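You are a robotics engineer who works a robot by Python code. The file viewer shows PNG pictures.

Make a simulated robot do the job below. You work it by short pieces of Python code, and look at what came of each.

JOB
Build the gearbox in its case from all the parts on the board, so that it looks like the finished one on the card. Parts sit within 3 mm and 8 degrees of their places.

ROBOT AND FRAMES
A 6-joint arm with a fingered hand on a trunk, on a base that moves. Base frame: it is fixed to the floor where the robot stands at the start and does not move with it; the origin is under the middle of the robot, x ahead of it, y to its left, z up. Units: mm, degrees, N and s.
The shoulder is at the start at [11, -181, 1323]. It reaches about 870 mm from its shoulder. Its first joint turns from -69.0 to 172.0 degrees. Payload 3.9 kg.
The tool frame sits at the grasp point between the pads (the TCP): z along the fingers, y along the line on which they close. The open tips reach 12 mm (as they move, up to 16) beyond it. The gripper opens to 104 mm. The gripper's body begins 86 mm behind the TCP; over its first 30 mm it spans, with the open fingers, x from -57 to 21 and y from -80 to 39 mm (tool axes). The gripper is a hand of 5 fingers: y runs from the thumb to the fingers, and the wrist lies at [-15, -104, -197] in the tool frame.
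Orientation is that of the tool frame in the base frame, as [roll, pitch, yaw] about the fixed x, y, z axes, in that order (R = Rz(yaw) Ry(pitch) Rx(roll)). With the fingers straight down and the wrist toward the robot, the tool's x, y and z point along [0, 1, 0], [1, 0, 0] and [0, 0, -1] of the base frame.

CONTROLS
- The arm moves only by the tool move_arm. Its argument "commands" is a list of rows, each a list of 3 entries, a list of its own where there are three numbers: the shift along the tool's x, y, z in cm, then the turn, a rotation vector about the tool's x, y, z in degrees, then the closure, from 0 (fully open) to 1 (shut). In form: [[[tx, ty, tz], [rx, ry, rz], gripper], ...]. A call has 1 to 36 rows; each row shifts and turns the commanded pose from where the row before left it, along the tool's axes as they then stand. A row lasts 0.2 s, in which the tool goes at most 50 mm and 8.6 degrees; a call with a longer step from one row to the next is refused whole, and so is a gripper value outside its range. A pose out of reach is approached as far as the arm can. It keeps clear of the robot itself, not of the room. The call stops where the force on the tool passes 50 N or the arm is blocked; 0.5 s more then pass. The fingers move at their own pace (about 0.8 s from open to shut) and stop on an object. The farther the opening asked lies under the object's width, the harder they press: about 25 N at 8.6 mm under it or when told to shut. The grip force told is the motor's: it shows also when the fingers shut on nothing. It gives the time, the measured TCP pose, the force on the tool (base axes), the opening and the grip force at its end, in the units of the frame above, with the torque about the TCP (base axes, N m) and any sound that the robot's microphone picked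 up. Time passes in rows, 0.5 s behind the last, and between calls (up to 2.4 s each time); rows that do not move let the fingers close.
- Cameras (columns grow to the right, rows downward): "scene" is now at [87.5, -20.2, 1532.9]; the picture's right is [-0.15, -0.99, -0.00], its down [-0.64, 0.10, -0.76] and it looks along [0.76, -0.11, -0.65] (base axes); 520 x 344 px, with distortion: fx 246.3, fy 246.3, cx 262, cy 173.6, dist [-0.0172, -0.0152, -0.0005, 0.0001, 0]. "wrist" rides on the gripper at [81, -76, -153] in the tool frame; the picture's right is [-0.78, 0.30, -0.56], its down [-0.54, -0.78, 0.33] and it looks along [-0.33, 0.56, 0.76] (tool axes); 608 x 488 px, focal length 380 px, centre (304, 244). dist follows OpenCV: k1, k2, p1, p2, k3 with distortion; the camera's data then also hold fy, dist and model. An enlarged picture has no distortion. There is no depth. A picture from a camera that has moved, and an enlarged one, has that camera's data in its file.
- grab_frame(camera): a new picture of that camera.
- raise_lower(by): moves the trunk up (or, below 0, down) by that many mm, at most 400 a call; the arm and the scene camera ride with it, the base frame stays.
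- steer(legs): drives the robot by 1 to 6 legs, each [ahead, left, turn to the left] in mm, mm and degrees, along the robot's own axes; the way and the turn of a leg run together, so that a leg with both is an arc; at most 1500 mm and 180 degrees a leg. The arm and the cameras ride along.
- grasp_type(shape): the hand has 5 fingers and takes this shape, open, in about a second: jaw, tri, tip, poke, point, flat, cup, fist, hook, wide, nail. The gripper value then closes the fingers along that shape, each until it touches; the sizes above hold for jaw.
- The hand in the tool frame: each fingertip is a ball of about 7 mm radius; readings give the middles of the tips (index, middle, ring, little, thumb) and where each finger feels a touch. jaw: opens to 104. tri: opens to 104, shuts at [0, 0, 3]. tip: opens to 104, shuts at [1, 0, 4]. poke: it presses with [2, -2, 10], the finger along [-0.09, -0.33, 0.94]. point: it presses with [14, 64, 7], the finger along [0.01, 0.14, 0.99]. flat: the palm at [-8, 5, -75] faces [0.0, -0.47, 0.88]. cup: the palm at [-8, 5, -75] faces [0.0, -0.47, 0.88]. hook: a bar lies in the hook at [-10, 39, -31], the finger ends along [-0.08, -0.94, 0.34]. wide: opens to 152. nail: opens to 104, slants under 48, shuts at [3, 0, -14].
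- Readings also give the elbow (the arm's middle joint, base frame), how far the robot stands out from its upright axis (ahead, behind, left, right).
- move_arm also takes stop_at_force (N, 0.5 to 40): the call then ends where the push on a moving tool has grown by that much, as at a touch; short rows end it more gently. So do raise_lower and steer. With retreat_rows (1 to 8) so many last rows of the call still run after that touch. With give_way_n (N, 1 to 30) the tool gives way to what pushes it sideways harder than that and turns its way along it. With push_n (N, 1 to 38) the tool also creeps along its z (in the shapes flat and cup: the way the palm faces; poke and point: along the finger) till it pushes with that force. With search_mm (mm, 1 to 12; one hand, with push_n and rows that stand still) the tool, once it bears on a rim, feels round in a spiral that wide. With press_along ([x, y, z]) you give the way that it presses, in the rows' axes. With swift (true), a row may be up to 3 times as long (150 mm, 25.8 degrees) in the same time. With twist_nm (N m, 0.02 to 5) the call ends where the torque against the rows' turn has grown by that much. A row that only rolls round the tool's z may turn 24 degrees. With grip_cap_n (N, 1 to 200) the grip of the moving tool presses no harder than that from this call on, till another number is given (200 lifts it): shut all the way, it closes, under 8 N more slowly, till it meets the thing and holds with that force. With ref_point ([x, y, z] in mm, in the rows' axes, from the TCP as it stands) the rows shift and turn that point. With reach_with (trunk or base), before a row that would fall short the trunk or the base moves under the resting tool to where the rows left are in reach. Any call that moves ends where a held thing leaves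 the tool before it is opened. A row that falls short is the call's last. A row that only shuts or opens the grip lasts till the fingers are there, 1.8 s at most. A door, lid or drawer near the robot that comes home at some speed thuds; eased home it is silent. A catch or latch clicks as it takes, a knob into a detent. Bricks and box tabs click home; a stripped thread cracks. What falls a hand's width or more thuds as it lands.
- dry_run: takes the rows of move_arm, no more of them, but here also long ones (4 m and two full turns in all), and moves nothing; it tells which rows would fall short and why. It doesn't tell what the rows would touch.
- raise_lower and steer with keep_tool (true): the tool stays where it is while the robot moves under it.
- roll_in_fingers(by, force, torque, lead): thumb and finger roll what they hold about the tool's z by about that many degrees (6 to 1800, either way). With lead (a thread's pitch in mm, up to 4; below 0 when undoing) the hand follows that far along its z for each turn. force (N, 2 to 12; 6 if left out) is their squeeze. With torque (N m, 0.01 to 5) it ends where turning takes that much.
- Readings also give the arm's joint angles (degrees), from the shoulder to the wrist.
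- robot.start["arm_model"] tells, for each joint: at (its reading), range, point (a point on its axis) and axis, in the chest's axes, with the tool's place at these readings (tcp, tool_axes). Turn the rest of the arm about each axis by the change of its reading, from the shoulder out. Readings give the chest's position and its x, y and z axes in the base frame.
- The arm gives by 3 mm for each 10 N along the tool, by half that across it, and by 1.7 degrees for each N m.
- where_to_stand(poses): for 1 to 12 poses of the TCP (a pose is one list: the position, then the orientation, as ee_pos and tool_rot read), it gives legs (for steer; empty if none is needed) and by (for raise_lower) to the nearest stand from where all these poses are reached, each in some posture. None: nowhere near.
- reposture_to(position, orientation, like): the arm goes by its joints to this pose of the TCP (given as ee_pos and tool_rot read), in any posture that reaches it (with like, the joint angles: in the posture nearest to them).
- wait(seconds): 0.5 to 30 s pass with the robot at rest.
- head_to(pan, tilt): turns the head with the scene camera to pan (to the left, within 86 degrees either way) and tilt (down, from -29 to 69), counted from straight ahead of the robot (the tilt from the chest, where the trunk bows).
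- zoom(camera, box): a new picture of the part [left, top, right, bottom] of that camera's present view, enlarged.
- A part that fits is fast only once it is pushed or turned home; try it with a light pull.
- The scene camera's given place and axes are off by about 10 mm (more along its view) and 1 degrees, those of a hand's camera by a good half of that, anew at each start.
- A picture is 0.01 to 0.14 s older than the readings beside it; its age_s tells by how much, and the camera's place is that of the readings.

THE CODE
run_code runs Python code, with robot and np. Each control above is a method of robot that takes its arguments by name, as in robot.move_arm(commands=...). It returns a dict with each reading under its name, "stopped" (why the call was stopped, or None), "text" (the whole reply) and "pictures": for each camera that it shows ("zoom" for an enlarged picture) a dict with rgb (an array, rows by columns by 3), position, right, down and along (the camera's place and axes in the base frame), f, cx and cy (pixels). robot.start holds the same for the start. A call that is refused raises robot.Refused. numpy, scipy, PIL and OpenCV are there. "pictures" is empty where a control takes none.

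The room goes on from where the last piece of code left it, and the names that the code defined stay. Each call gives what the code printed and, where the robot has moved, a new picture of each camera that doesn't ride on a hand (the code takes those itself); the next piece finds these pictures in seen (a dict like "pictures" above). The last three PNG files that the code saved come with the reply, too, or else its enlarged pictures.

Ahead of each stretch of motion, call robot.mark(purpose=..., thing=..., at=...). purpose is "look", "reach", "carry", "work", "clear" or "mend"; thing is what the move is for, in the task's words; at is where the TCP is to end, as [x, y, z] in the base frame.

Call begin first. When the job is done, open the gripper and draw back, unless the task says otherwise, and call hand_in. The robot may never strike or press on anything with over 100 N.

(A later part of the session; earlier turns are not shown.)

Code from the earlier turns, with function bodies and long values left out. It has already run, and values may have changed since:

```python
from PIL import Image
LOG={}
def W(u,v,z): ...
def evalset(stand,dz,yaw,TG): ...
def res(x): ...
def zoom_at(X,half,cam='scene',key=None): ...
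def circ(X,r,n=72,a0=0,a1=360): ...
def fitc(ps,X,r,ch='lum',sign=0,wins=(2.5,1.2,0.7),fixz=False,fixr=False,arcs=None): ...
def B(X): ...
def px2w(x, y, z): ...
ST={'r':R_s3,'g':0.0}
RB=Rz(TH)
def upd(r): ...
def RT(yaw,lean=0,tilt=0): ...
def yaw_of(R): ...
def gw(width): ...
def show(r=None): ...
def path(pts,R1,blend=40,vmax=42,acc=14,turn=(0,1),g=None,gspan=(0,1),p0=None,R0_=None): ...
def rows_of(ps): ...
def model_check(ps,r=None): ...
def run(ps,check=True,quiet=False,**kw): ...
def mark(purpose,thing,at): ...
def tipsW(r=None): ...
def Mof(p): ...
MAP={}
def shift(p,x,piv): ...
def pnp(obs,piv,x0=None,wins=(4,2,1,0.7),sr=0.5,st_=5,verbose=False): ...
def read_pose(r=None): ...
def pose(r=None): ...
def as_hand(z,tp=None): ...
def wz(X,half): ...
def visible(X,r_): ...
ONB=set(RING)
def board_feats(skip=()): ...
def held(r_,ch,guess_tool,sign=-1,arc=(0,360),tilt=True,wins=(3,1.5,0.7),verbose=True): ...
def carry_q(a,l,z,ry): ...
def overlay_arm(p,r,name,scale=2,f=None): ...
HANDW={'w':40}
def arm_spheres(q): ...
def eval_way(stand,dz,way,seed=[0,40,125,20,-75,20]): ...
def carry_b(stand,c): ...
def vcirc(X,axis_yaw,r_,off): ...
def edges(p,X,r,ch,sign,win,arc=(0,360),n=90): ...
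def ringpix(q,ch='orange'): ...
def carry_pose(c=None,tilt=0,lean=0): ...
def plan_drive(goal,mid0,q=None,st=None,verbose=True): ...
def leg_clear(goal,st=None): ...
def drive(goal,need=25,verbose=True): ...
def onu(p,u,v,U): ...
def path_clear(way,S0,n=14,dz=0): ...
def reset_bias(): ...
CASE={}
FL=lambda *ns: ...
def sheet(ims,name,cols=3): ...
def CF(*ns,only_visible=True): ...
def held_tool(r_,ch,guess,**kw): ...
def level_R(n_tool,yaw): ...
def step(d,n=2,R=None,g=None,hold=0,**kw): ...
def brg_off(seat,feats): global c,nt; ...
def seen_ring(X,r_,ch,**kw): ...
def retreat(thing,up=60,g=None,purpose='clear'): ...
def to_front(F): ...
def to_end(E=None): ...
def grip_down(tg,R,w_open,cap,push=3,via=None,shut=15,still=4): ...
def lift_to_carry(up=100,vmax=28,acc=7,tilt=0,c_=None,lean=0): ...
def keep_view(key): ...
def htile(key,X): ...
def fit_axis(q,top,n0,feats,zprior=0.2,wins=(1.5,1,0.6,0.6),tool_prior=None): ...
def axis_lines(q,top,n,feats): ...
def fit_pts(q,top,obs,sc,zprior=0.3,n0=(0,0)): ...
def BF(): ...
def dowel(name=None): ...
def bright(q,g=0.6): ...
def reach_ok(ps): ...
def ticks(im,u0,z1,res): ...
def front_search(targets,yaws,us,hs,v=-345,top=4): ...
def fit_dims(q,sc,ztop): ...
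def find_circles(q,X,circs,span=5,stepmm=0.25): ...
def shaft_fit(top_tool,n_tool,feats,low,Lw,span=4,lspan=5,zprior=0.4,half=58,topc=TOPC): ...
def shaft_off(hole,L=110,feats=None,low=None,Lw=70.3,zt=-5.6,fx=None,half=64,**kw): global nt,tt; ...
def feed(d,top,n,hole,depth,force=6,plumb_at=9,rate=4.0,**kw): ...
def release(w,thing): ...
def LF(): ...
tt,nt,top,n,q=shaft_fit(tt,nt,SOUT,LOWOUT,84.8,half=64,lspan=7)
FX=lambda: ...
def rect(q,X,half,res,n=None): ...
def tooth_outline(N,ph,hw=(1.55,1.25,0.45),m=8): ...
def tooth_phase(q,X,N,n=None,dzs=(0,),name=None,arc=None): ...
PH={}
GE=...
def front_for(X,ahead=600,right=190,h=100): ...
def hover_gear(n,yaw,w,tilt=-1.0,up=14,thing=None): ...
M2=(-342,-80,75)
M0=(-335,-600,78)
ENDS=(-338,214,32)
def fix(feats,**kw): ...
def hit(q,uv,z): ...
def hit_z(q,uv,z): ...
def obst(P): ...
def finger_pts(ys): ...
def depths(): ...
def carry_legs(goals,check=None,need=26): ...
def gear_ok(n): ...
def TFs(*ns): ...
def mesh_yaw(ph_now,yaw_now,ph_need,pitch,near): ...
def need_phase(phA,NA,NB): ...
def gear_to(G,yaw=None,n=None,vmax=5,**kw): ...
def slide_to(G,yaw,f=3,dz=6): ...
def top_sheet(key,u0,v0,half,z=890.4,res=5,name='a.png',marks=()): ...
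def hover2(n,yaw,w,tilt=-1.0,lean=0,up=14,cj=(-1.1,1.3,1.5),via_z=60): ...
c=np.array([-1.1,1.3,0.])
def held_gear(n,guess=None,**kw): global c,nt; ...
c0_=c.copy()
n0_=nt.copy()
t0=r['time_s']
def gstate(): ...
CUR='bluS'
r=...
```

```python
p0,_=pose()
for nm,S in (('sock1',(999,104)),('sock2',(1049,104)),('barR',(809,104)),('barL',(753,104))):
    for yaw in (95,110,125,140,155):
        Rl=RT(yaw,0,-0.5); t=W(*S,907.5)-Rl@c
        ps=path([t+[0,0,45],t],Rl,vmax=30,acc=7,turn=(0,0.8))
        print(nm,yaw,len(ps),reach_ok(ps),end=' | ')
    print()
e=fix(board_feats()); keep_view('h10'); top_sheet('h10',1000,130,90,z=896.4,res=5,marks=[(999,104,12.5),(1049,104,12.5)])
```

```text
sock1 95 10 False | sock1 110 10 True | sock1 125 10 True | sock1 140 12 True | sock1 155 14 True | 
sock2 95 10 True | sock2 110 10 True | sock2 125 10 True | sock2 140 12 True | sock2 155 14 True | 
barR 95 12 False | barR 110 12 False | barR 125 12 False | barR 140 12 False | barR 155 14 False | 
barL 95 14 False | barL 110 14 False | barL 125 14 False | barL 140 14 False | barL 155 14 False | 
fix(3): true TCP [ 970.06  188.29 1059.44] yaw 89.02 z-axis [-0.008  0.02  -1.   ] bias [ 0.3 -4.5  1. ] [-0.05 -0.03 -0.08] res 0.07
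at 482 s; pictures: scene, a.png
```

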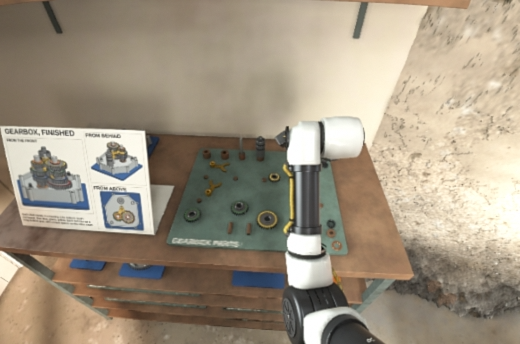

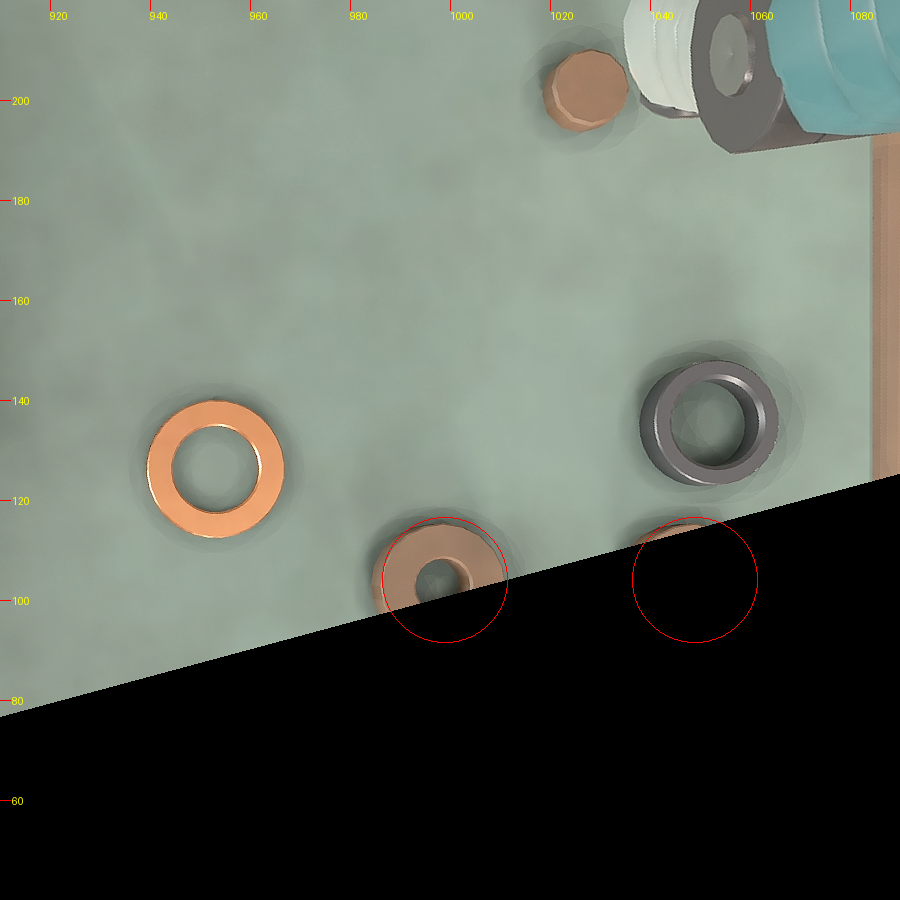

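```python
SOCK=W(998.2,102.8,896.4)
def reseat(n,S,yaw,w_open,cap,cj=(-1.1,1.3,-1.5),tilt=-1.0,lean=0,up=40,thing='',shut=None):
    global c,nt
    N,ch,r_=GE[n]; R=RT(yaw,lean,tilt); G=S+[0,0,11.2]; t=G-R@c
    p0,_=pose(); via=[t+[0,0,up]] if p0[2]>t[2]+up else [np.r_[p0[:2],t[2]+up],t+[0,0,up]]
    run(path(via+[t+[0,0,3.0]],R,vmax=30,acc=7,turn=(0,0.8),blend=30))
    held_gear(n); p_,R_=pose()
    return R,G
R,G=reseat('bluS',SOCK,110,54,13)
e=fix(board_feats()); q=held_gear('bluS')
Image.fromarray(bright(wz(G,50),0.8)['rgb']).resize((1216,976),Image.BICUBIC).save('w.png')
```

```text
check {'card': 355, 'wall': 309, 'shelf': 264, 'brk': 820, 'ik': 0, 'lim': 14} 10 rows
t 484.5 TCP [999.1  99.6 913.6] yaw 109.7 z-axis [-0.004  0.018 -1.   ] F [-0.2 -0.1 -1.5] w 40.0 gf 13.4 stand [ 858.  -374.9   98.5] q [4.0, 0.0, 115.0, 7.0, -82.0, -10.0]
     {'touch': [[9.4, 23.8, 4.5], [-8.1, 22.3, 2.9], None, None, [2.0, -24.0, 3.1]], "joints allow a turn about the tool's z of": [0.0, -80.0]}
held: tool [2.19 1.76 2.44] bench [996.44 100.53 911.23] lean (u,v) [-0.8 -0.3]
fix(4): true TCP [1000.04   99.76  913.16] yaw 109.77 z-axis [-0.005  0.017 -1.   ] bias [ 1.3 -4.3  0.6] [-0.07  0.01 -0.04] res 0.06
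held: tool [2.2  1.76 2.44] bench [997.37 100.72 910.75] lean (u,v) [-0.8 -0.3]
at 484 s; pictures: scene, w.png
```

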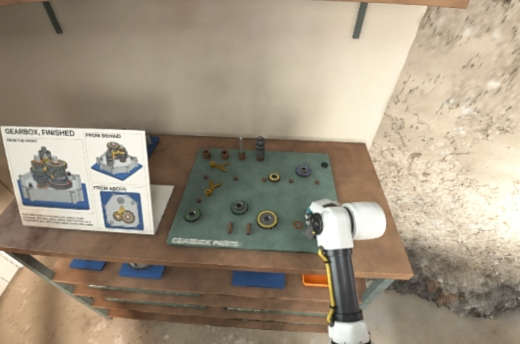

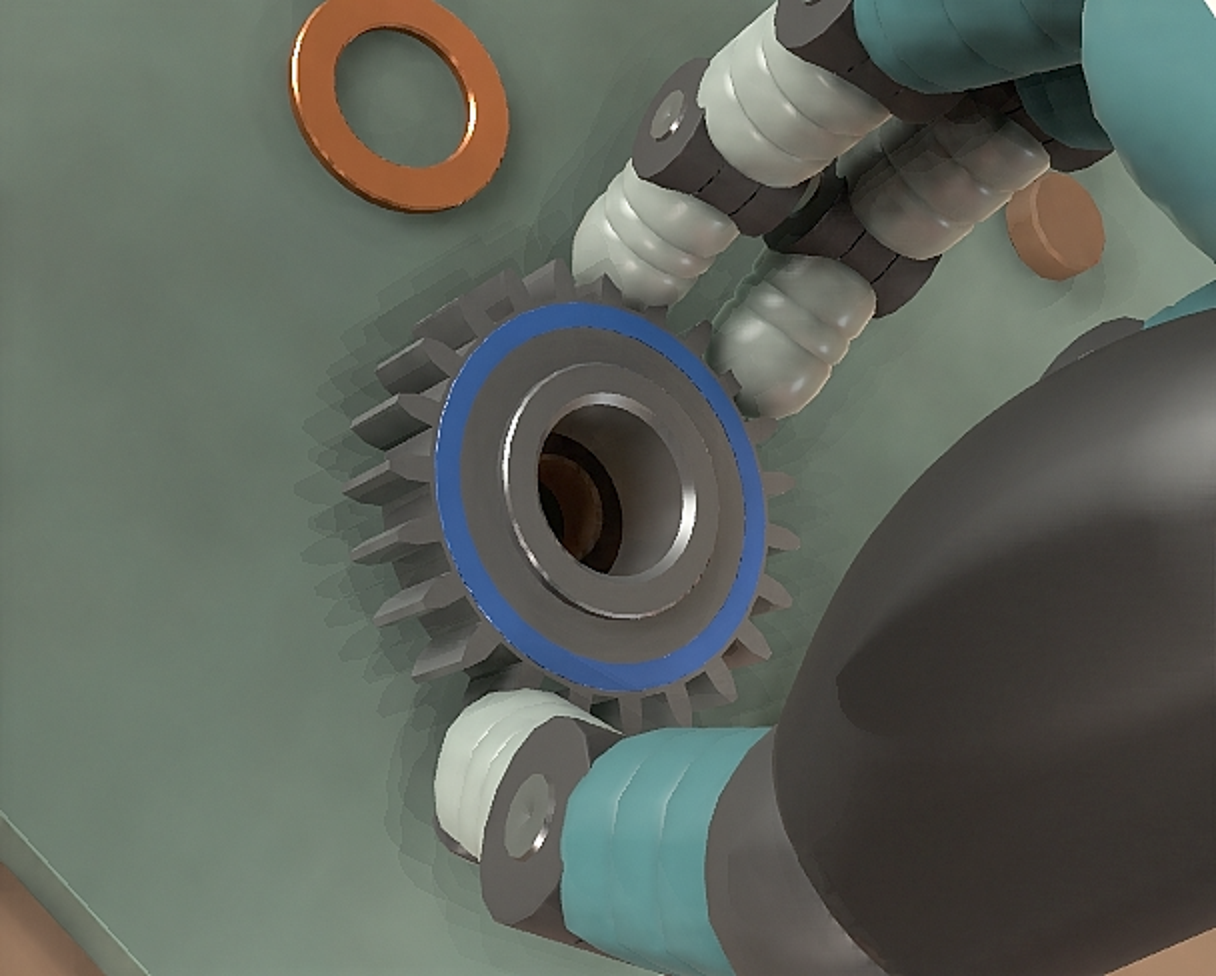

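```python
def reseat2(n,G,R,w_open,cj=(-0.8,1.3,-1.3)):
    N,ch,r_=GE[n]; cj=np.array(cj,float); t=G-R@c; p_,_=pose(); g0=ST['g']
    ps=[((p_+t)/2,R,g0),(t,R,g0),(t,R,gw(w_open))]
    t2=G-R@cj; ps+=[((t+t2)/2,R,gw(w_open)),(t2,R,gw(w_open))]
    r=run(ps); q=held_gear(n,cj); return q
q=reseat2('bluS',G,R,55)
```

```text
check {'card': 418, 'wall': 389, 'shelf': 410, 'brk': 939, 'ik': 0, 'lim': 24} 5 rows
t 486.5 TCP [999.3 102.8 906.6] yaw 109.8 z-axis [-0.007  0.018 -1.   ] F [0.1 0.1 0.3] w 56.4 gf 0.1 stand [ 858.  -374.9   98.5] q [4.0, 0.0, 114.0, 7.0, -80.0, -10.0]
     {"joints allow a turn about the tool's z of": [0.0, -90.0]}
held: tool [-0.3   0.15 -1.25] bench [999.52 103.03 907.81] lean (u,v) [ 0.  -0.1]
at 487 s; pictures: scene, 1300_zoom.png
```

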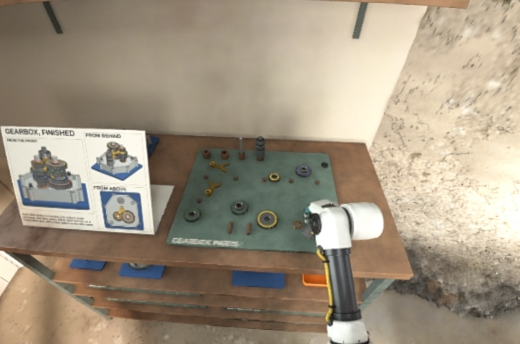

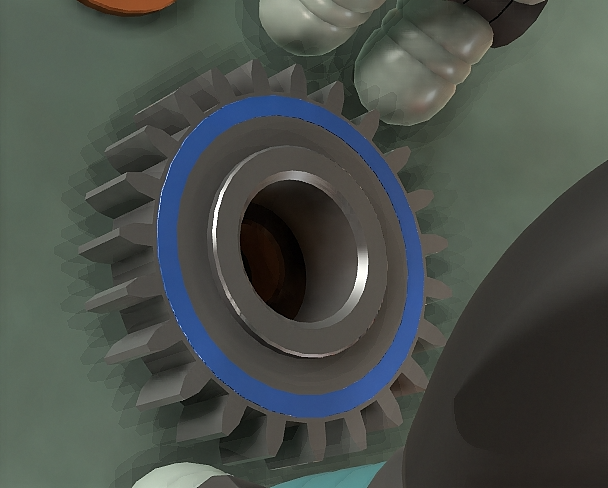

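```python
p_,R_=pose(); r=run([(p_,R_,gw(32))],grip_cap_n=12); q=held_gear('bluS'); depths()
r=lift_to_carry(up=70,tilt=-0.8,vmax=30,acc=8); q=held_gear('bluS'); depths(); print(r['fingertips'])
```

```text
check {'card': 418, 'wall': 389, 'shelf': 412, 'brk': 939, 'ik': 0, 'lim': 25} 1 rows
t 487.7 TCP [999.4 103.2 906. ] yaw 109.8 z-axis [-0.007  0.018 -1.   ] F [-0.3  0.1  0.9] w 40.5 gf 12.4 stand [ 858.  -374.9   98.5] q [4.0, 0.0, 113.0, 7.0, -80.0, -10.0]
     {'mean force': [0.21, 0.1, 0.13], 'touch': [[10.6, 23.4, 3.9], [-7.9, 23.4, 4.4], None, None, [0.2, -24.1, 3.7]], "joints allow a turn about the tool's z of": [0.0, -90.0]}
held: tool [ 0.66  1.91 -2.  ] bench [998.1  104.7  907.99] lean (u,v) [-0.  -0.1]
touch depth/radius [(7.4, 24.8), (7.9, 24.9), None, None, (8.0, 24.5)] tilt in tool [0.1 1. ]
check {'card': 350, 'wall': 305, 'shelf': 258, 'brk': 813, 'ik': 0, 'lim': 13} 10 rows
t 490.2 TCP [ 973.   188.  1060.4] yaw 88.7 z-axis [ 0.004  0.011 -1.   ] F [-0.5 -1.4 -1.3] w 40.5 gf 12.4 stand [ 858.  -374.9   98.5] q [32.0, -11.0, 104.0, -17.0, -97.0, 4.0]
     {'touch': [[9.5, 24.4, 4.1], [-9.4, 22.2, 3.9], None, None, [0.0, -23.9, 3.1]], "joints allow a turn about the tool's z of": [10.0, -80.0]}
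held: tool [ 0.47  1.57 -1.72] bench [ 972.58  189.61 1062.09] lean (u,v) [-0.1 -0.1]
touch depth/radius [(7.5, 25.7), (7.3, 24.5), None, None, (7.0, 24.0)] tilt in tool [-0.1  0.6]
[[8.7, 27.0, 4.8], [-8.8, 26.6, 4.0], [-26.4, -4.2, -65.1], [-37.3, -5.2, -69.9], [0.2, -28.2, 2.7]]
at 490 s; pictures: scene, 1304_zoom.png, 1307_zoom.png
```

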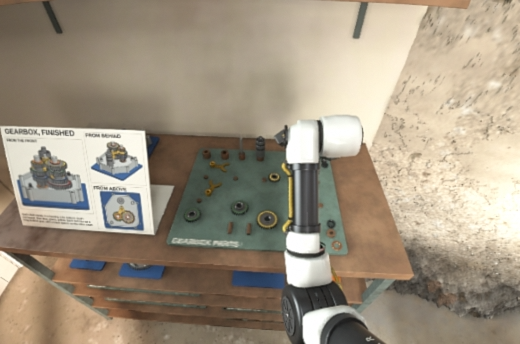

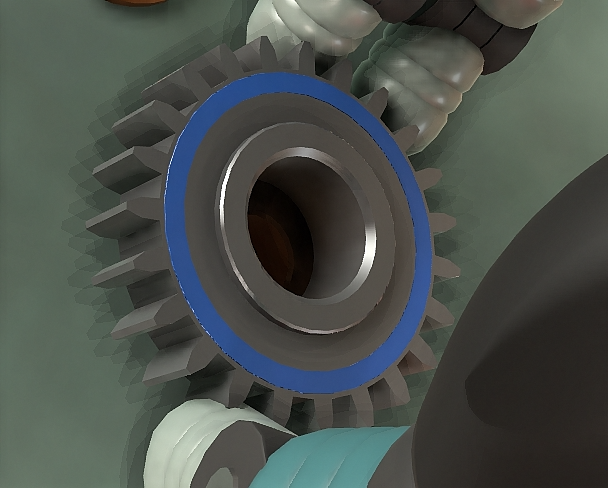

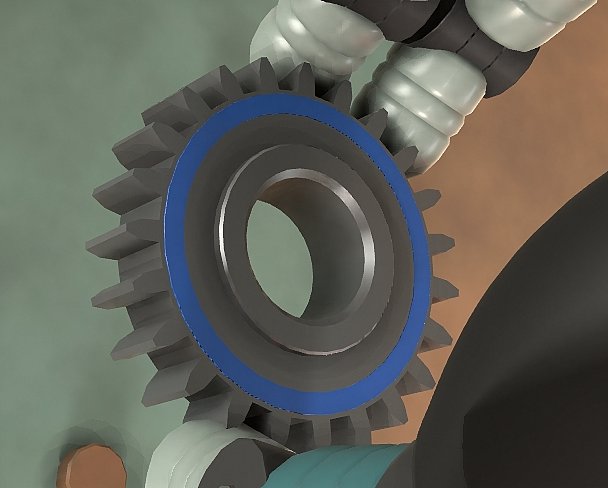

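```python
ok=carry_legs([M0,M2,ENDS],gear_ok('bluS')); print(ok); show()
e=fix(CF('rod','drum','r7','r8','r6','r5','r1'))
def tops():
    for n in ('topL','topR'):
        f=fitc([wz(CASE[n],14)],CASE[n],6.95,'lum',0,wins=(1.2,0.9,0.6),fixz=True,fixr=True); print(n,B(f[0]).round(2),round(f[2],2),f[3]); 
        if f[2]<0.16: CASE[n]=f[0]
tops()
```

```text
drove [-262.7, 1191.9, -20.51] -> [-257.5, 1204.9, -20.0] stand [-347.  -599.8   78.5] clear {'card': 96, 'wall': 302, 'brk': 554, 'shelf': 254, 'base': 91, 'basewall': 69, 'shafts': 197} t 497.9  {} gf 12.2
held: tool [ 0.58  1.53 -1.78] bench [ -44.95 -106.9  1062.15] lean (u,v) [-0.1  0.1]
touch depth/radius [(7.5, 24.4), (7.5, 24.3), None, None, (7.0, 23.7)] tilt in tool [0.  0.6]
drove [507.2, 114.2, -3.51] -> [502.0, 115.5, -3.7] stand [-343.6  -84.8   74.8] clear {'card': 74, 'wall': 100, 'brk': 170, 'shelf': 113, 'base': 67, 'basewall': 55, 'shafts': 559} t 501.9  {} gf 11.6
held: tool [ 0.47  1.58 -1.66] bench [  -7.86  378.41 1060.94] lean (u,v) [-0.1 -0.1]
touch depth/radius [(7.2, 25.0), (7.2, 24.2), None, None, (6.6, 24.1)] tilt in tool [-0.1  0.5]
drove [249.0, 177.8, -42.81] -> [244.0, 175.3, -42.9] stand [-338.8  208.6   31.9] clear {'card': 50, 'wall': 104, 'brk': 120, 'shelf': 102, 'base': 54, 'basewall': 35, 'shafts': 330} t 504.9  {} gf 12.0
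held: tool [ 0.41  1.73 -1.59] bench [ 226.16  327.26 1061.07] lean (u,v) [-0.1  0.1]
touch depth/radius [(7.2, 25.3), (7.0, 24.2), None, None, (6.5, 24.6)] tilt in tool [-0.   0.6]
True
t 504.9 TCP [ 220.   328.6 1060.2] yaw 22.3 z-axis [ 0.012  0.003 -1.   ] F [-0.2  0.4 -1.3] w 40.6 gf 12.0 stand [-338.8  208.6   31.9] q [31.0, -11.0, 104.0, -17.0, -97.0, 4.0]
     {'touch': [[9.4, 24.2, 3.9], [-9.4, 22.0, 3.7], None, None, [-0.1, -24.3, 2.8]]}
fix(7): true TCP [ 222.8   329.78 1059.44] yaw 22.2 z-axis [ 0.013 -0.001 -1.   ] bias [-0.7 -0.8  0.5] [-0.21 -0.08 -0.12] res 0.04
topL [ 266.87  396.64 1008.4 ] 0.13 [63]
topR [ 316.19  396.99 1008.4 ] 0.04 [57]
at 505 s; pictures: scene, 1321_zoom.png, 1322_zoom.png, 1323_zoom.png
```

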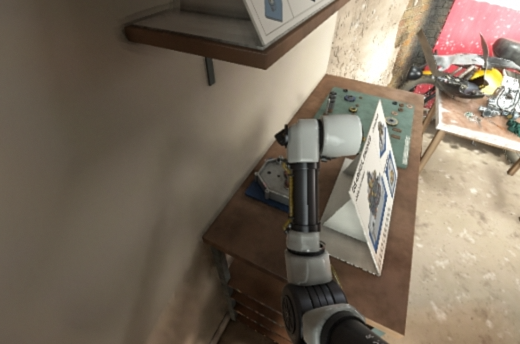

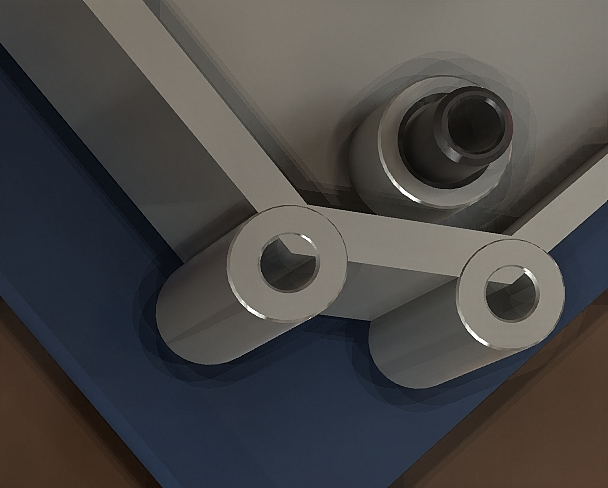

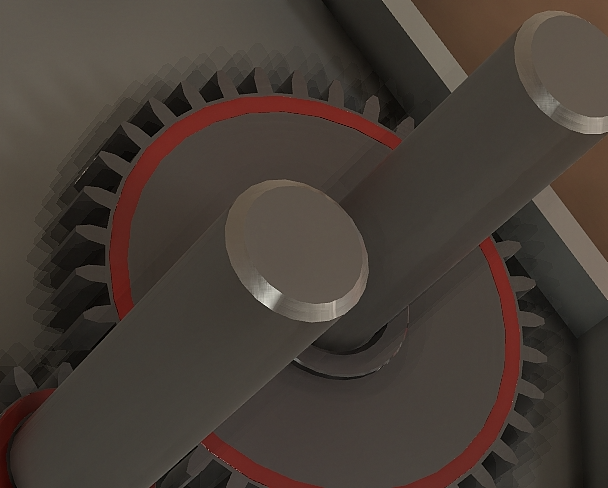

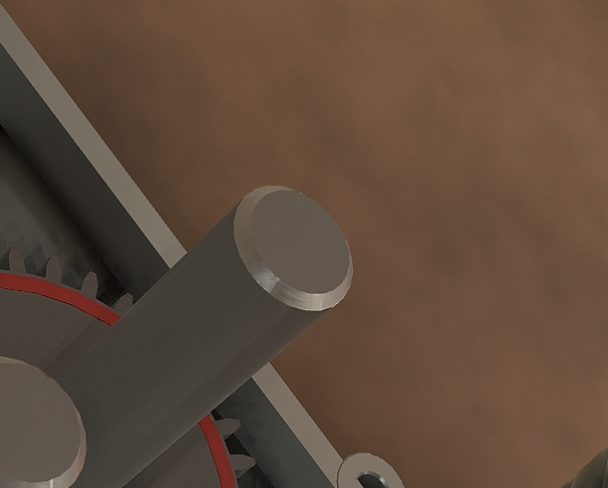

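```python
for yw in (-50,-40,-35,-30,48):
    Rl=level_R(nt,yw); tg=CASE['topL']+[0,0,16.3]-Rl@c; t2=W(266.9,396.6,953)-Rl@c
    ps=path([tg+[0,0,22]+RB@[-8,-8,0],tg],Rl,vmax=26,acc=8,blend=30,turn=(0,0.9))
    ps2=ps+[(np.r_[t2[:2],z],Rl,ST['g']) for z in np.linspace(tg[2],t2[2],4)[1:]]
    print(yw,len(ps),model_check(ps2),robot.dry_run(commands=rows_of(ps2))['text'][:260].replace('\n',' | '))
```

```text
-50 13 {'card': 45, 'wall': 0, 'shelf': 107, 'brk': 29, 'ik': 0, 'lim': 4} would fall short: row 3, 4, 5, 6, 7, 8, 9, 10, 11, 12, 14, 15, 16 (row 3: the arm would meet the robot's body; short by 4.0 mm and 4.0 degrees; another posture of the arm reaches the last pose; with reach_with the robot looks for a place from which the rows ar
-40 11 {'card': 45, 'wall': 12, 'shelf': 107, 'brk': 35, 'ik': 0, 'lim': 5} would fall short: row 3, 4, 5, 6, 7, 8, 9, 10, 12, 13, 14 (row 3: the arm would meet the robot's body; short by 6.0 mm and 5.0 degrees; another posture of the arm reaches the last pose; with reach_with the robot looks for a place from which the rows are in rea
-35 11 {'card': 45, 'wall': 13, 'shelf': 107, 'brk': 39, 'ik': 0, 'lim': 5} would fall short: row 3, 4, 5, 6, 7, 8, 9, 10, 11, 12, 13, 14 (row 3: the arm would meet the robot's body; short by 4.0 mm and 3.0 degrees; another posture of the arm reaches the last pose; with reach_with the robot looks for a place from which the rows are in
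-30 10 {'card': 46, 'wall': 15, 'shelf': 107, 'brk': 43, 'ik': 0, 'lim': 5} would fall short: row 3, 4, 5, 6, 7, 8, 9, 10, 11, 12, 13 (row 3: the arm would meet the robot's body; short by 6.0 mm and 4.0 degrees; another posture of the arm reaches the last pose; with reach_with the robot looks for a place from which the rows are in rea
48 6 {'card': 40, 'wall': 106, 'shelf': 106, 'brk': 124, 'ik': 0, 'lim': 14} every row is in reach | fingertips at the last pose, as now bent (base frame): [[687.0, 3.0, 948.0], [694.0, -14.0, 948.0], [672.0, -43.0, 1016.0], [676.0, -53.0, 1021.0], [639.0, -29.0, 948.0]]
at 505 s; pictures: scene
```

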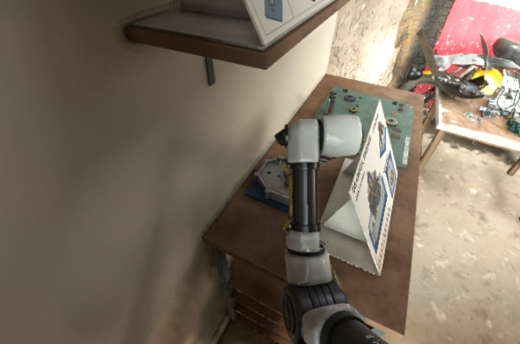

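```python
def hover_shaft(n,top,yw,gap=5,below=11.3):
    Rl=level_R(nt,yw); tg=CASE[top]+[0,0,below+gap]-Rl@c
    r=run(path([tg+[0,0,22]+RB@[-8,-8,0],tg],Rl,vmax=26,acc=8,blend=30,turn=(0,0.9)))
    e=fix(CF('rod','drum','r7','r8','r6','r5','r1')); qg=held_gear(n); depths(); return qg
def thread(top,ztop,yw,f=3):
    p_,R_=pose(); Rl,tg=gear_to(np.r_[CASE[top][:2],ztop],yw)
    ps=[(np.r_[tg[:2],p_[2]-1.5],Rl,ST['g'])]+[(np.r_[tg[:2],z],Rl,ST['g']) for z in np.linspace(p_[2]-4,tg[2],max(2,int((p_[2]-4-tg[2])/5)+1))]
    return run(ps,stop_at_force=f)
mark('carry','small blue gear',W(266.9,396.6,995.5))
qg=hover_shaft('bluS','topL',45)
r=thread('topL',997.5,45)
e=fix(CF('rod','drum','r7','r8','r6','r5','r1')); qg=held_gear('bluS')
g=robot.grab_frame(camera='wrist')['pictures']['wrist']
Image.fromarray(bright(g,0.6)['rgb']).resize((1216,976),Image.BICUBIC).save('w.png')
```

```text
check {'card': 45, 'wall': 107, 'shelf': 106, 'brk': 121, 'ik': 0, 'lim': 14} 6 rows
t 506.8 TCP [ 265.1  394.5 1023.8] yaw 44.8 z-axis [ 0.009  0.006 -1.   ] F [ 0.8  0.4 -1.6] w 40.6 gf 11.9 stand [-338.7  208.5   31.9] q [39.0, -6.0, 86.0, 2.0, -87.0, -10.0]
     {'touch': [[9.2, 24.3, 4.4], [-8.6, 22.3, 4.7], None, None, [-0.1, -23.0, 3.2]], "joints allow a turn about the tool's z of": [40.0, -80.0]}
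fix(6): true TCP [ 265.77  393.57 1023.95] yaw 45.04 z-axis [ 0.01   0.008 -1.   ] bias [-0.  -1.7  0.7] [-0.11 -0.15  0.13] res 0.03
held: tool [ 0.52  1.7  -1.6 ] bench [ 266.59  395.12 1025.57] lean (u,v) [-0.1 -0. ]
touch depth/radius [(7.6, 25.3), (7.9, 24.2), None, None, (7.0, 23.3)] tilt in tool [-0.   0.6]
check {'card': 48, 'wall': 107, 'shelf': 132, 'brk': 125, 'ik': 0, 'lim': 17} 6 rows
t 508.7 TCP [266.6 396.4 994.5] yaw 45.0 z-axis [ 0.01   0.008 -1.   ] F [ 0.  -0.1 -0.6] w 40.6 gf 11.4 stand [-338.7  208.5   31.9] q [36.0, -6.0, 84.0, 2.0, -83.0, -11.0]
     {'touch': [[8.6, 23.5, 4.5], [-8.1, 22.9, 4.0], None, None, [0.2, -23.6, 3.3]], "joints allow a turn about the tool's z of": [40.0, -80.0]}
fix(6): true TCP [265.87 394.88 995.44] yaw 44.99 z-axis [ 0.01   0.007 -1.   ] bias [-0.7 -3.2  1.6] [-0.15 -0.14  0.08] res 0.04
held: tool [ 0.54  1.71 -1.53] bench [266.69 396.46 996.99] lean (u,v) [-0.2  0.1]
at 509 s; pictures: scene, w.png
```

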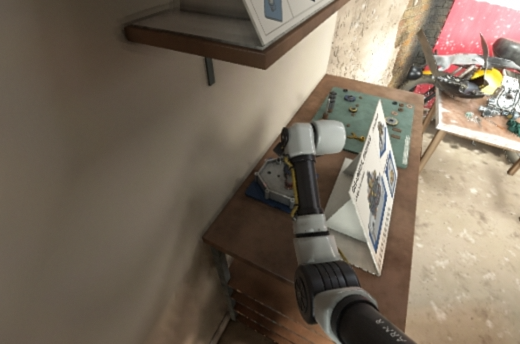

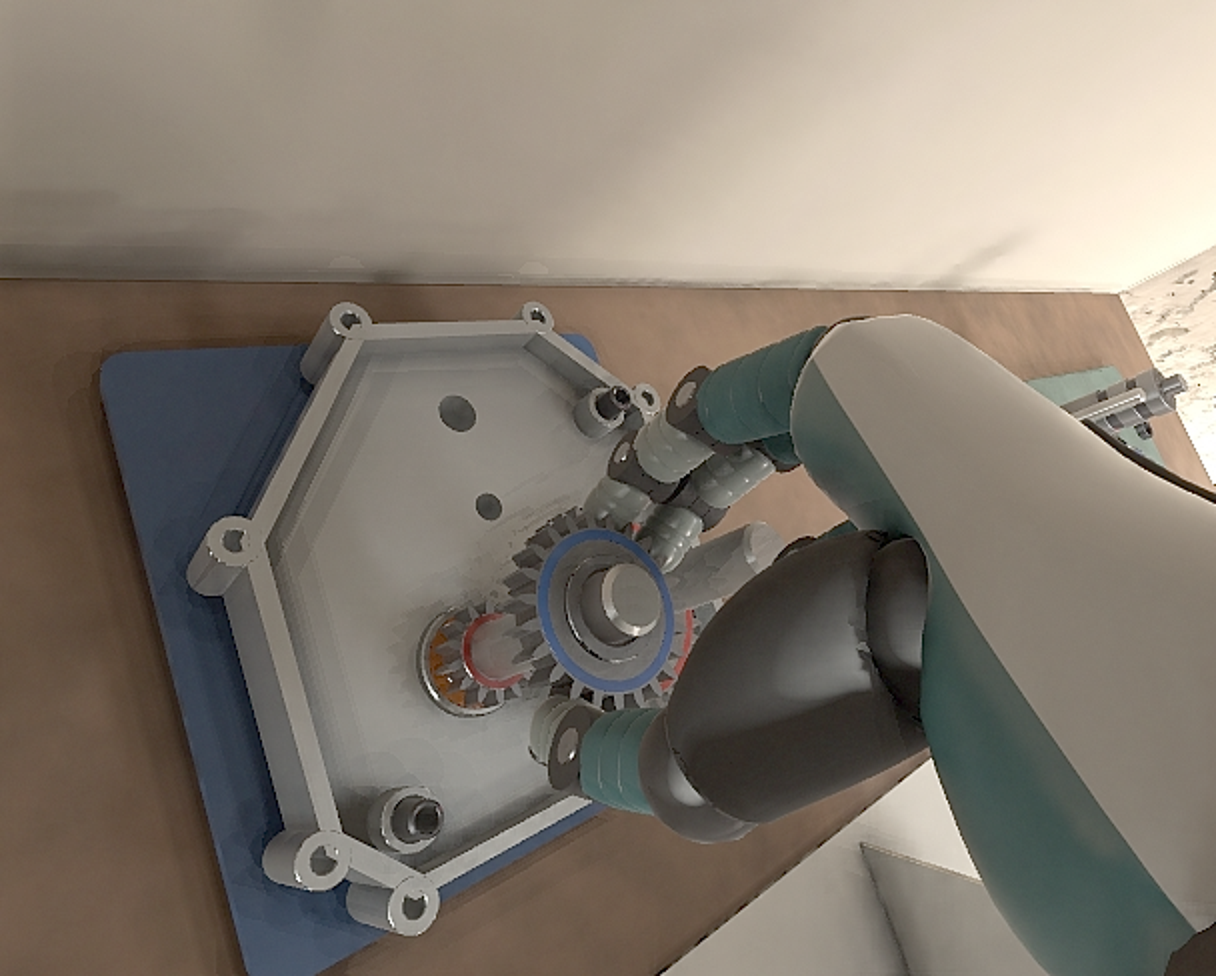

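```python
def back_out(zc=1036,g=None):
    p0,R0_=pose(); cpw,Rc_=carry_pose(); pts=[np.r_[p0[:2],max(zc,p0[2]+12)],cpw]
    L1=pts[0][2]-p0[2]; L2=np.linalg.norm(pts[1]-pts[0])
    return run(path(pts,Rc_,turn=(min(0.9*L1/(L1+L2),0.7),1),blend=12,vmax=36,acc=10,g=g,gspan=(L1/(L1+L2),1)))
r=release(54,'small blue gear'); print({k:r[k] for k in r if k in('heard','sound')})
r=back_out()
e=fix(CF('rod','drum','r7','r8','r6','r5','r1'))
x,q=seen_ring(W(266.9,396.6,949),19.75,'blue'); CASE['bluS']=x[:3].copy()
x,q=seen_ring(W(316.9,396.7,936),32.75,'red'); tops()
Image.fromarray(bright(wz(W(290,397,950),55),0.6)['rgb']).resize((1216,976),Image.BICUBIC).save('w.png')
X=np.r_[W(*B(CASE['bluS'])[:2],0)[:2],CASE['bluS'][2]]; qp=wz(X,30); pp=tooth_phase(qp,X,23,name='t2'); print('bluS',pp); PH['bluS']=pp[0]; LOG['t2'].save('b.png')
```

```text
check {'card': 50, 'wall': 104, 'shelf': 159, 'brk': 134, 'ik': 0, 'lim': 17} 1 rows
t 510.2 TCP [265.1 393.5 997.4] yaw 45.0 z-axis [ 0.01   0.007 -1.   ] F [-0.1 -0.   0. ] w 54.3 gf 0.0 stand [-338.7  208.5   31.9] q [36.0, -6.0, 84.0, 2.0, -83.0, -11.0]
     {'mean force': [-0.05, 0.05, -0.49], "joints allow a turn about the tool's z of": [40.0, -80.0]}
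{}
check {'card': 41, 'wall': 105, 'shelf': 104, 'brk': 122, 'ik': 0, 'lim': 14} 7 rows
t 512.2 TCP [ 221.4  330.1 1057.7] yaw 22.1 z-axis [-0.001 -0.    -1.   ] F [ 1.1 -0.1  0.3] w 54.3 gf 0.0 stand [-338.7  208.5   31.9] q [32.0, -11.0, 103.0, -17.0, -98.0, 5.0]
     {"joints allow a turn about the tool's z of": [10.0, -80.0]}
fix(7): true TCP [ 223.15  332.13 1057.75] yaw 22.04 z-axis [-0.002  0.002 -1.   ] bias [ 1.  -1.2  1.7] [-0.06 -0.06  0.03] res 0.04
held: tool [ 43.36  65.25 109.33] bench [267.16 396.99 948.45] lean deg (u,v) [-0.1 -0. ] res 0.03 100
held: tool [ 24.37 112.57 122.46] bench [318.12 397.16 935.22] lean deg (u,v) [-0.2 -0. ] res 0.04 89
topL [ 266.56  396.46 1008.4 ] 0.13 [64]
topR [ 316.22  396.98 1008.4 ] 0.05 [58]
bluS (np.float64(2.9834542141011355), 0, np.float64(0.6086287152511914))
at 512 s; pictures: scene, w.png, b.png
```

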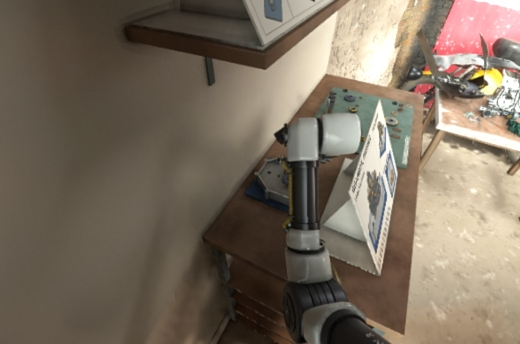

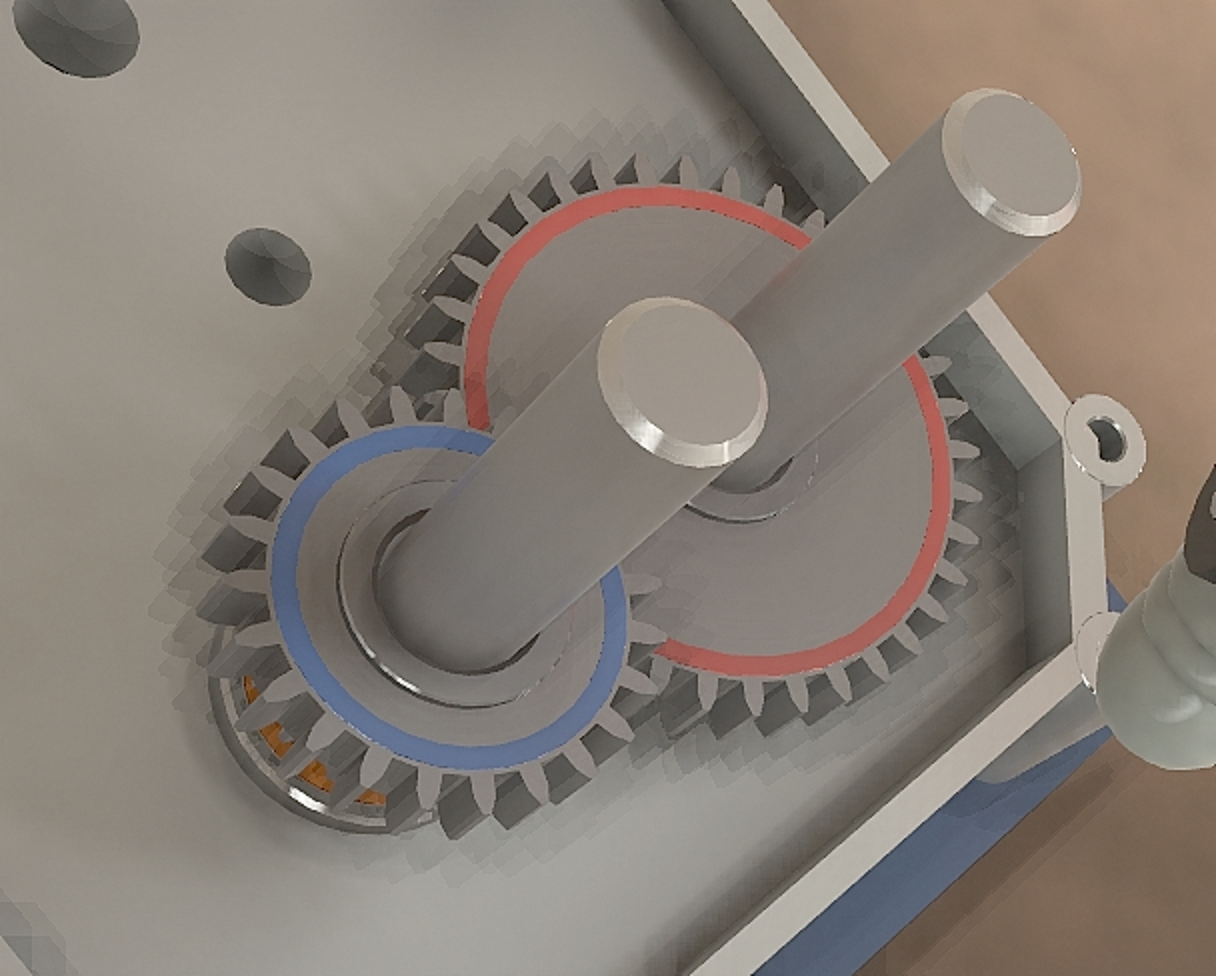

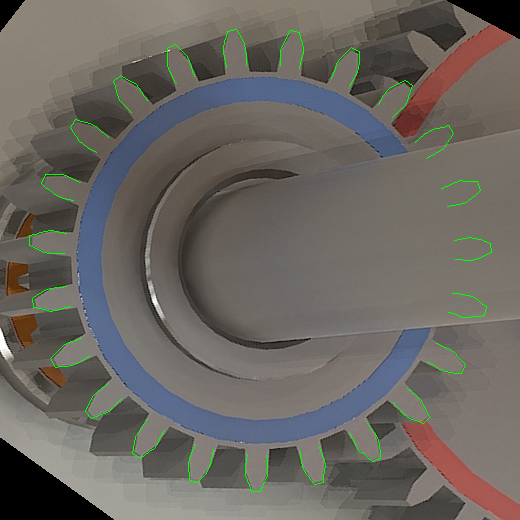

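```python
F=(885,-350,100); print([ (y,evalset(F,0,y,[(983.7,350.8,960),(983.7,350.8,903),(998,103,940),(998,103,906)])) for y in (100,110,120)])
HANDW['w']=54
mark('reach','long-hubbed blue gear',MAP['bluL']+[0,0,1.5])
ok=carry_legs([M2,M0,F],need=28); show()
e=fix(board_feats())
X=MAP['bluL']; qp=wz(X,36); pp=tooth_phase(qp,X,27,name='t2'); print('bluL',pp); LOG['t2'].save('b.png')
for zt in (908,909,910,911,912):
    f=fitc([qp],np.r_[X[:2],zt],12.5,'lum',0,wins=(1.0,0.6),fixz=True); print(zt,(B(f[0])-B(X)).round(2),f[1:])
print(need_phase(PH['bluS'],23,27))
```

```text
[(100, (136, 12, {'card': 355, 'wall': 136, 'shelf': 219, 'brk': 791}, [45.0, -1.0, 59.0, -1.0, -67.0, 1.0])), (110, (137, 17, {'card': 372, 'wall': 137, 'shelf': 215, 'brk': 811}, [46.0, 1.0, 59.0, 8.0, -69.0, -11.0])), (120, (137, 22, {'card': 391, 'wall': 137, 'shelf': 204, 'brk': 832}, [48.0, 3.0, 57.0, 16.0, -70.0, -22.0]))]
drove [-239.3, -173.2, 43.09] -> [-240.2, -170.5, 44.2] stand [-341.8  -78.8   76.1] clear {'card': 46, 'wall': 92, 'brk': 121, 'shelf': 103, 'base': 55, 'basewall': 36, 'shafts': 324} t 515.2  {} gf 0.0
drove [-506.5, -123.4, 1.89] -> [-504.8, -126.1, 2.2] stand [-330.6 -598.9   78.3] clear {'card': 73, 'wall': 86, 'brk': 171, 'shelf': 111, 'base': 67, 'basewall': 62, 'shafts': 568} t 518.9  {} gf 0.1
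drove [268.4, -1219.0, 21.69] -> [274.8, -1219.7, 22.4] stand [ 883.7 -336.2  100.7] clear {'card': 79, 'wall': 268, 'brk': 546, 'shelf': 231, 'base': 66, 'basewall': 73, 'shafts': 173} t 525.6  {} gf 0.0
t 525.6 TCP [ 966.   229.5 1059.9] yaw 90.9 z-axis [ 0.    -0.002 -1.   ] F [ 0.5  0.  -0.4] w 54.3 gf 0.0 stand [ 883.7 -336.2  100.7] q [32.0, -11.0, 103.0, -17.0, -98.0, 5.0]
fix(2): true TCP [ 967.33  228.6  1059.21] yaw 90.93 z-axis [-0.001 -0.001 -1.   ] bias [ 1.9 -4.9  0.6] [0.06 0.08 0.02] res 0.03
bluL (np.float64(11.111111111111112), 0, np.float64(0.6588589333095224))
908 [0.52 1.13 6.5 ] (np.float64(13.013307616320153), 0.023913917657443662, [90])
909 [0.21 0.46 7.5 ] (np.float64(12.970270470506962), 0.024519851645742996, [90])
910 [-0.1  -0.21  8.5 ] (np.float64(12.926710644494571), 0.023380367118471135, [90])
911 [-0.41 -0.87  9.5 ] (np.float64(12.872347257376614), 0.026241271107811492, [90])
912 [-0.72 -1.55 10.5 ] (np.float64(12.828643817808752), 0.025765266771920814, [90])
10.79187233613604
at 526 s; pictures: scene, b.png
```

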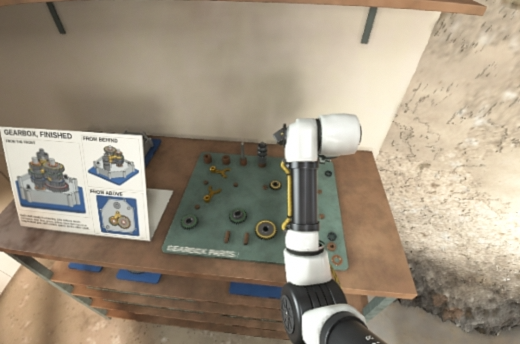

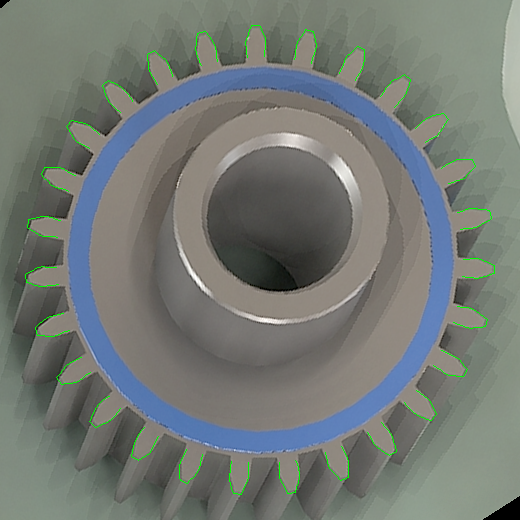

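```python
CUR='bluL'
R,tg=hover2('bluL',111,68,tilt=0.5,cj=(-0.8,1.3,1.8))
Rs=RT(111,0,-1); t=SOCK+[0,0,12.5]
print('socket reach',reach_ok(path([tg+[0,0,40],t+[0,0,40],t-[0,0,3]],Rs,vmax=30,acc=8)))
```

```text
check {'card': 340, 'wall': 132, 'shelf': 206, 'brk': 795, 'ik': 0, 'lim': 14} 9 rows
t 527.9 TCP [985.2 347.1 915.8] yaw 111.0 z-axis [ 0.    -0.004 -1.   ] F [ 0.2  0.5 -0.4] w 68.1 gf 0.1 stand [ 883.6 -336.3  100.7] q [42.0, 2.0, 58.0, 9.0, -65.0, -13.0]
     {"joints allow a turn about the tool's z of": [80.0, -40.0]}
fix(1): true TCP [984.99 348.   917.29] yaw 111.02 z-axis [ 0.001 -0.004 -1.   ] bias [ 1.8 -4.   2.1] [0.04 0.07 0.01] res 0.02
bluL moved [0.49 0.03 0.  ] r 23.81
tips [[9.1, 40.8, 3.9], [-8.9, 41.2, 4.7], [-25.2, -7.0, -55.8], [-37.2, -8.5, -62.6], [0.4, -42.2, 3.1]]
socket reach False
at 528 s; pictures: scene, 1378_zoom.png, 1379_zoom.png
```

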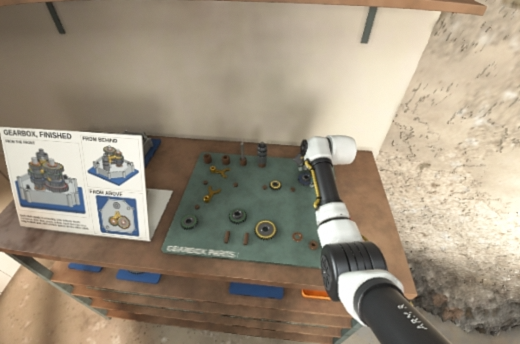

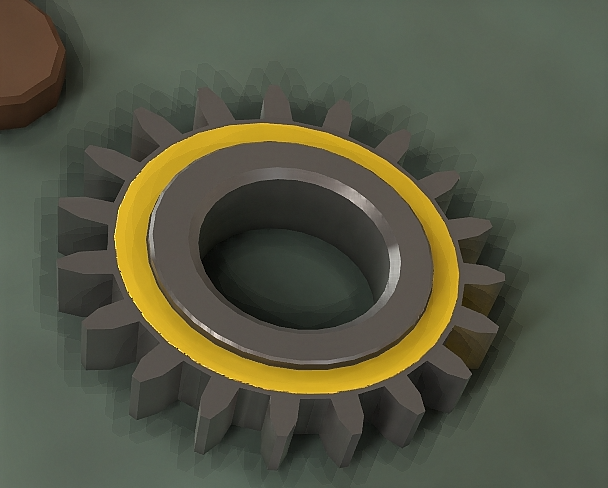

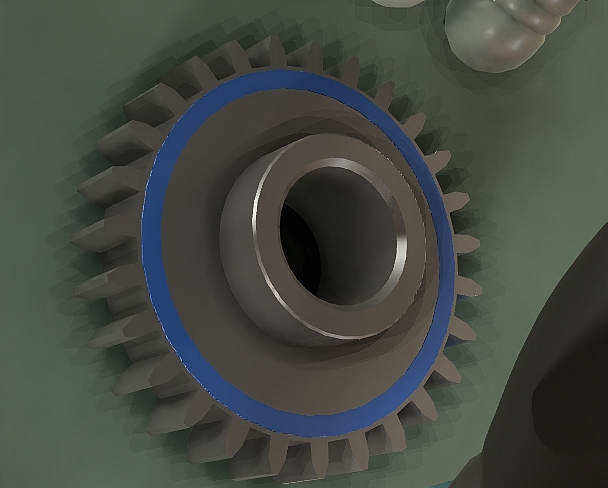

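```python
for nm,S in (('sock1',SOCK),('corner',W(1075,449,890.4))):
    for yaw in (118,125,130,138,150):
        Rs=RT(yaw,0,-1); t=S+[0,0,12.5]
        ps=path([tg+[0,0,40],t+[0,0,40],t-[0,0,3]],Rs,vmax=30,acc=8)
        print(nm,yaw,len(ps),reach_ok(ps),model_check(ps)['wall'],end=' | ')
    print()
```

```text
sock1 118 13 False 134 | sock1 125 13 True 134 | sock1 130 13 True 134 | sock1 138 13 True 134 | sock1 150 13 True 134 | 
corner 118 9 False 71 | corner 125 9 False 77 | corner 130 9 False 84 | corner 138 9 False 93 | corner 150 9 False 94 |
at 528 s; pictures: scene
```

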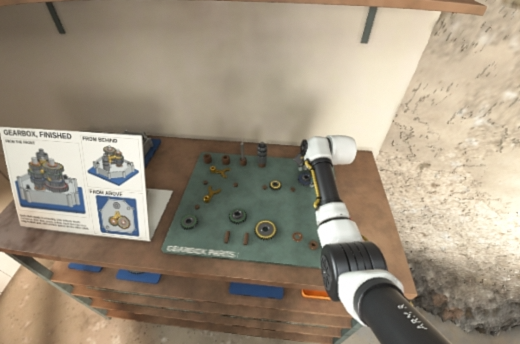

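```python
r=grip_down(tg,R,64,cap=13,push=6,shut=38,still=3)
c=np.array([-0.5,1.3,1.8]); q=held_gear('bluL'); depths(); t_=r.get('touch')
assert t_[0] and t_[1] and t_[4] and c[2]<3.2
ONB.discard('bluL'); HANDW['w']=52
mark('carry','long-hubbed blue gear: to the socket for a deeper grip',SOCK+[0,0,13])
R,G=reseat('bluL',SOCK,125,62,13,up=32,tilt=-0.3); depths()
e=fix(board_feats()); q=held_gear('bluL')
p_,R_=pose(); ph,dz,sc=tooth_phase(q,p_+R_@c,27,n=R_@nt,name='t1',arc=(150,290)); print('rel phase',(ph-yaw_of(R_))%(360/27),sc); LOG['t1'].save('b.png')
```

```text
check {'card': 374, 'wall': 132, 'shelf': 255, 'brk': 823, 'ik': 0, 'lim': 26} 7 rows
t 530.3 TCP [982.8 351.2 905.8] yaw 111.0 z-axis [ 0.002 -0.002 -1.   ] F [ 0.3 -0.7  5.9] w 49.5 gf 13.5 stand [ 883.6 -336.3  100.7] q [43.0, 2.0, 55.0, 9.0, -61.0, -13.0]
     {'mean force': [-0.08, -0.2, 6.45], 'touch': [[10.8, 32.7, 7.5], [-8.6, 27.1, 3.9], None, None, [1.0, -27.9, 2.3]], "joints allow a turn about the tool's z of": [70.0, -30.0]}
tips [[8.2, 33.3, 3.2], [-7.6, 31.4, 3.0], [-24.9, -6.7, -60.2], [-36.4, -7.6, -66.3], [-0.1, -31.6, 3.6]]
held: tool [0.65 2.45 2.06] bench [981.28 353.23 903.72] lean (u,v) [ 0.1 -0.1]
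touch depth/radius [(7.5, 33.0), (3.8, 27.9), None, None, (2.0, 29.0)] tilt in tool [-0.1 -0.3]
check {'card': 374, 'wall': 138, 'shelf': 237, 'brk': 822, 'ik': 0, 'lim': 20} 14 rows
t 533.5 TCP [1000.    98.8  911.6] yaw 124.9 z-axis [-0.001 -0.003 -1.   ] F [1.1 0.8 0.5] w 48.5 gf 13.3 stand [ 883.6 -336.3  100.7] q [-1.0, 4.0, 121.0, 17.0, -86.0, -19.0]
     {'touch': [[8.4, 27.1, 4.1], [-8.6, 26.8, 4.7], None, None, [0.1, -28.3, 3.4]], "joints allow a turn about the tool's z of": [0.0, -70.0]}
held: tool [0.33 1.79 2.32] bench [998.71 100.07 909.26] lean (u,v) [-0.1  0. ]
touch depth/radius [(3.7, 27.7), (4.3, 28.1), None, None, (3.0, 28.7)] tilt in tool [ 0.2 -0. ]
fix(3): true TCP [999.88  98.11 909.97] yaw 124.85 z-axis [ 0.002 -0.004 -1.   ] bias [ 1.6 -4.7  0.5] [-0.01 -0.08 -0.06] res 0.08
held: tool [0.34 1.79 2.32] bench [998.58  99.37 907.64] lean (u,v) [-0.3  0.1]
rel phase 4.73867464537347 0.5790091373359512
at 533 s; pictures: scene, b.png
```

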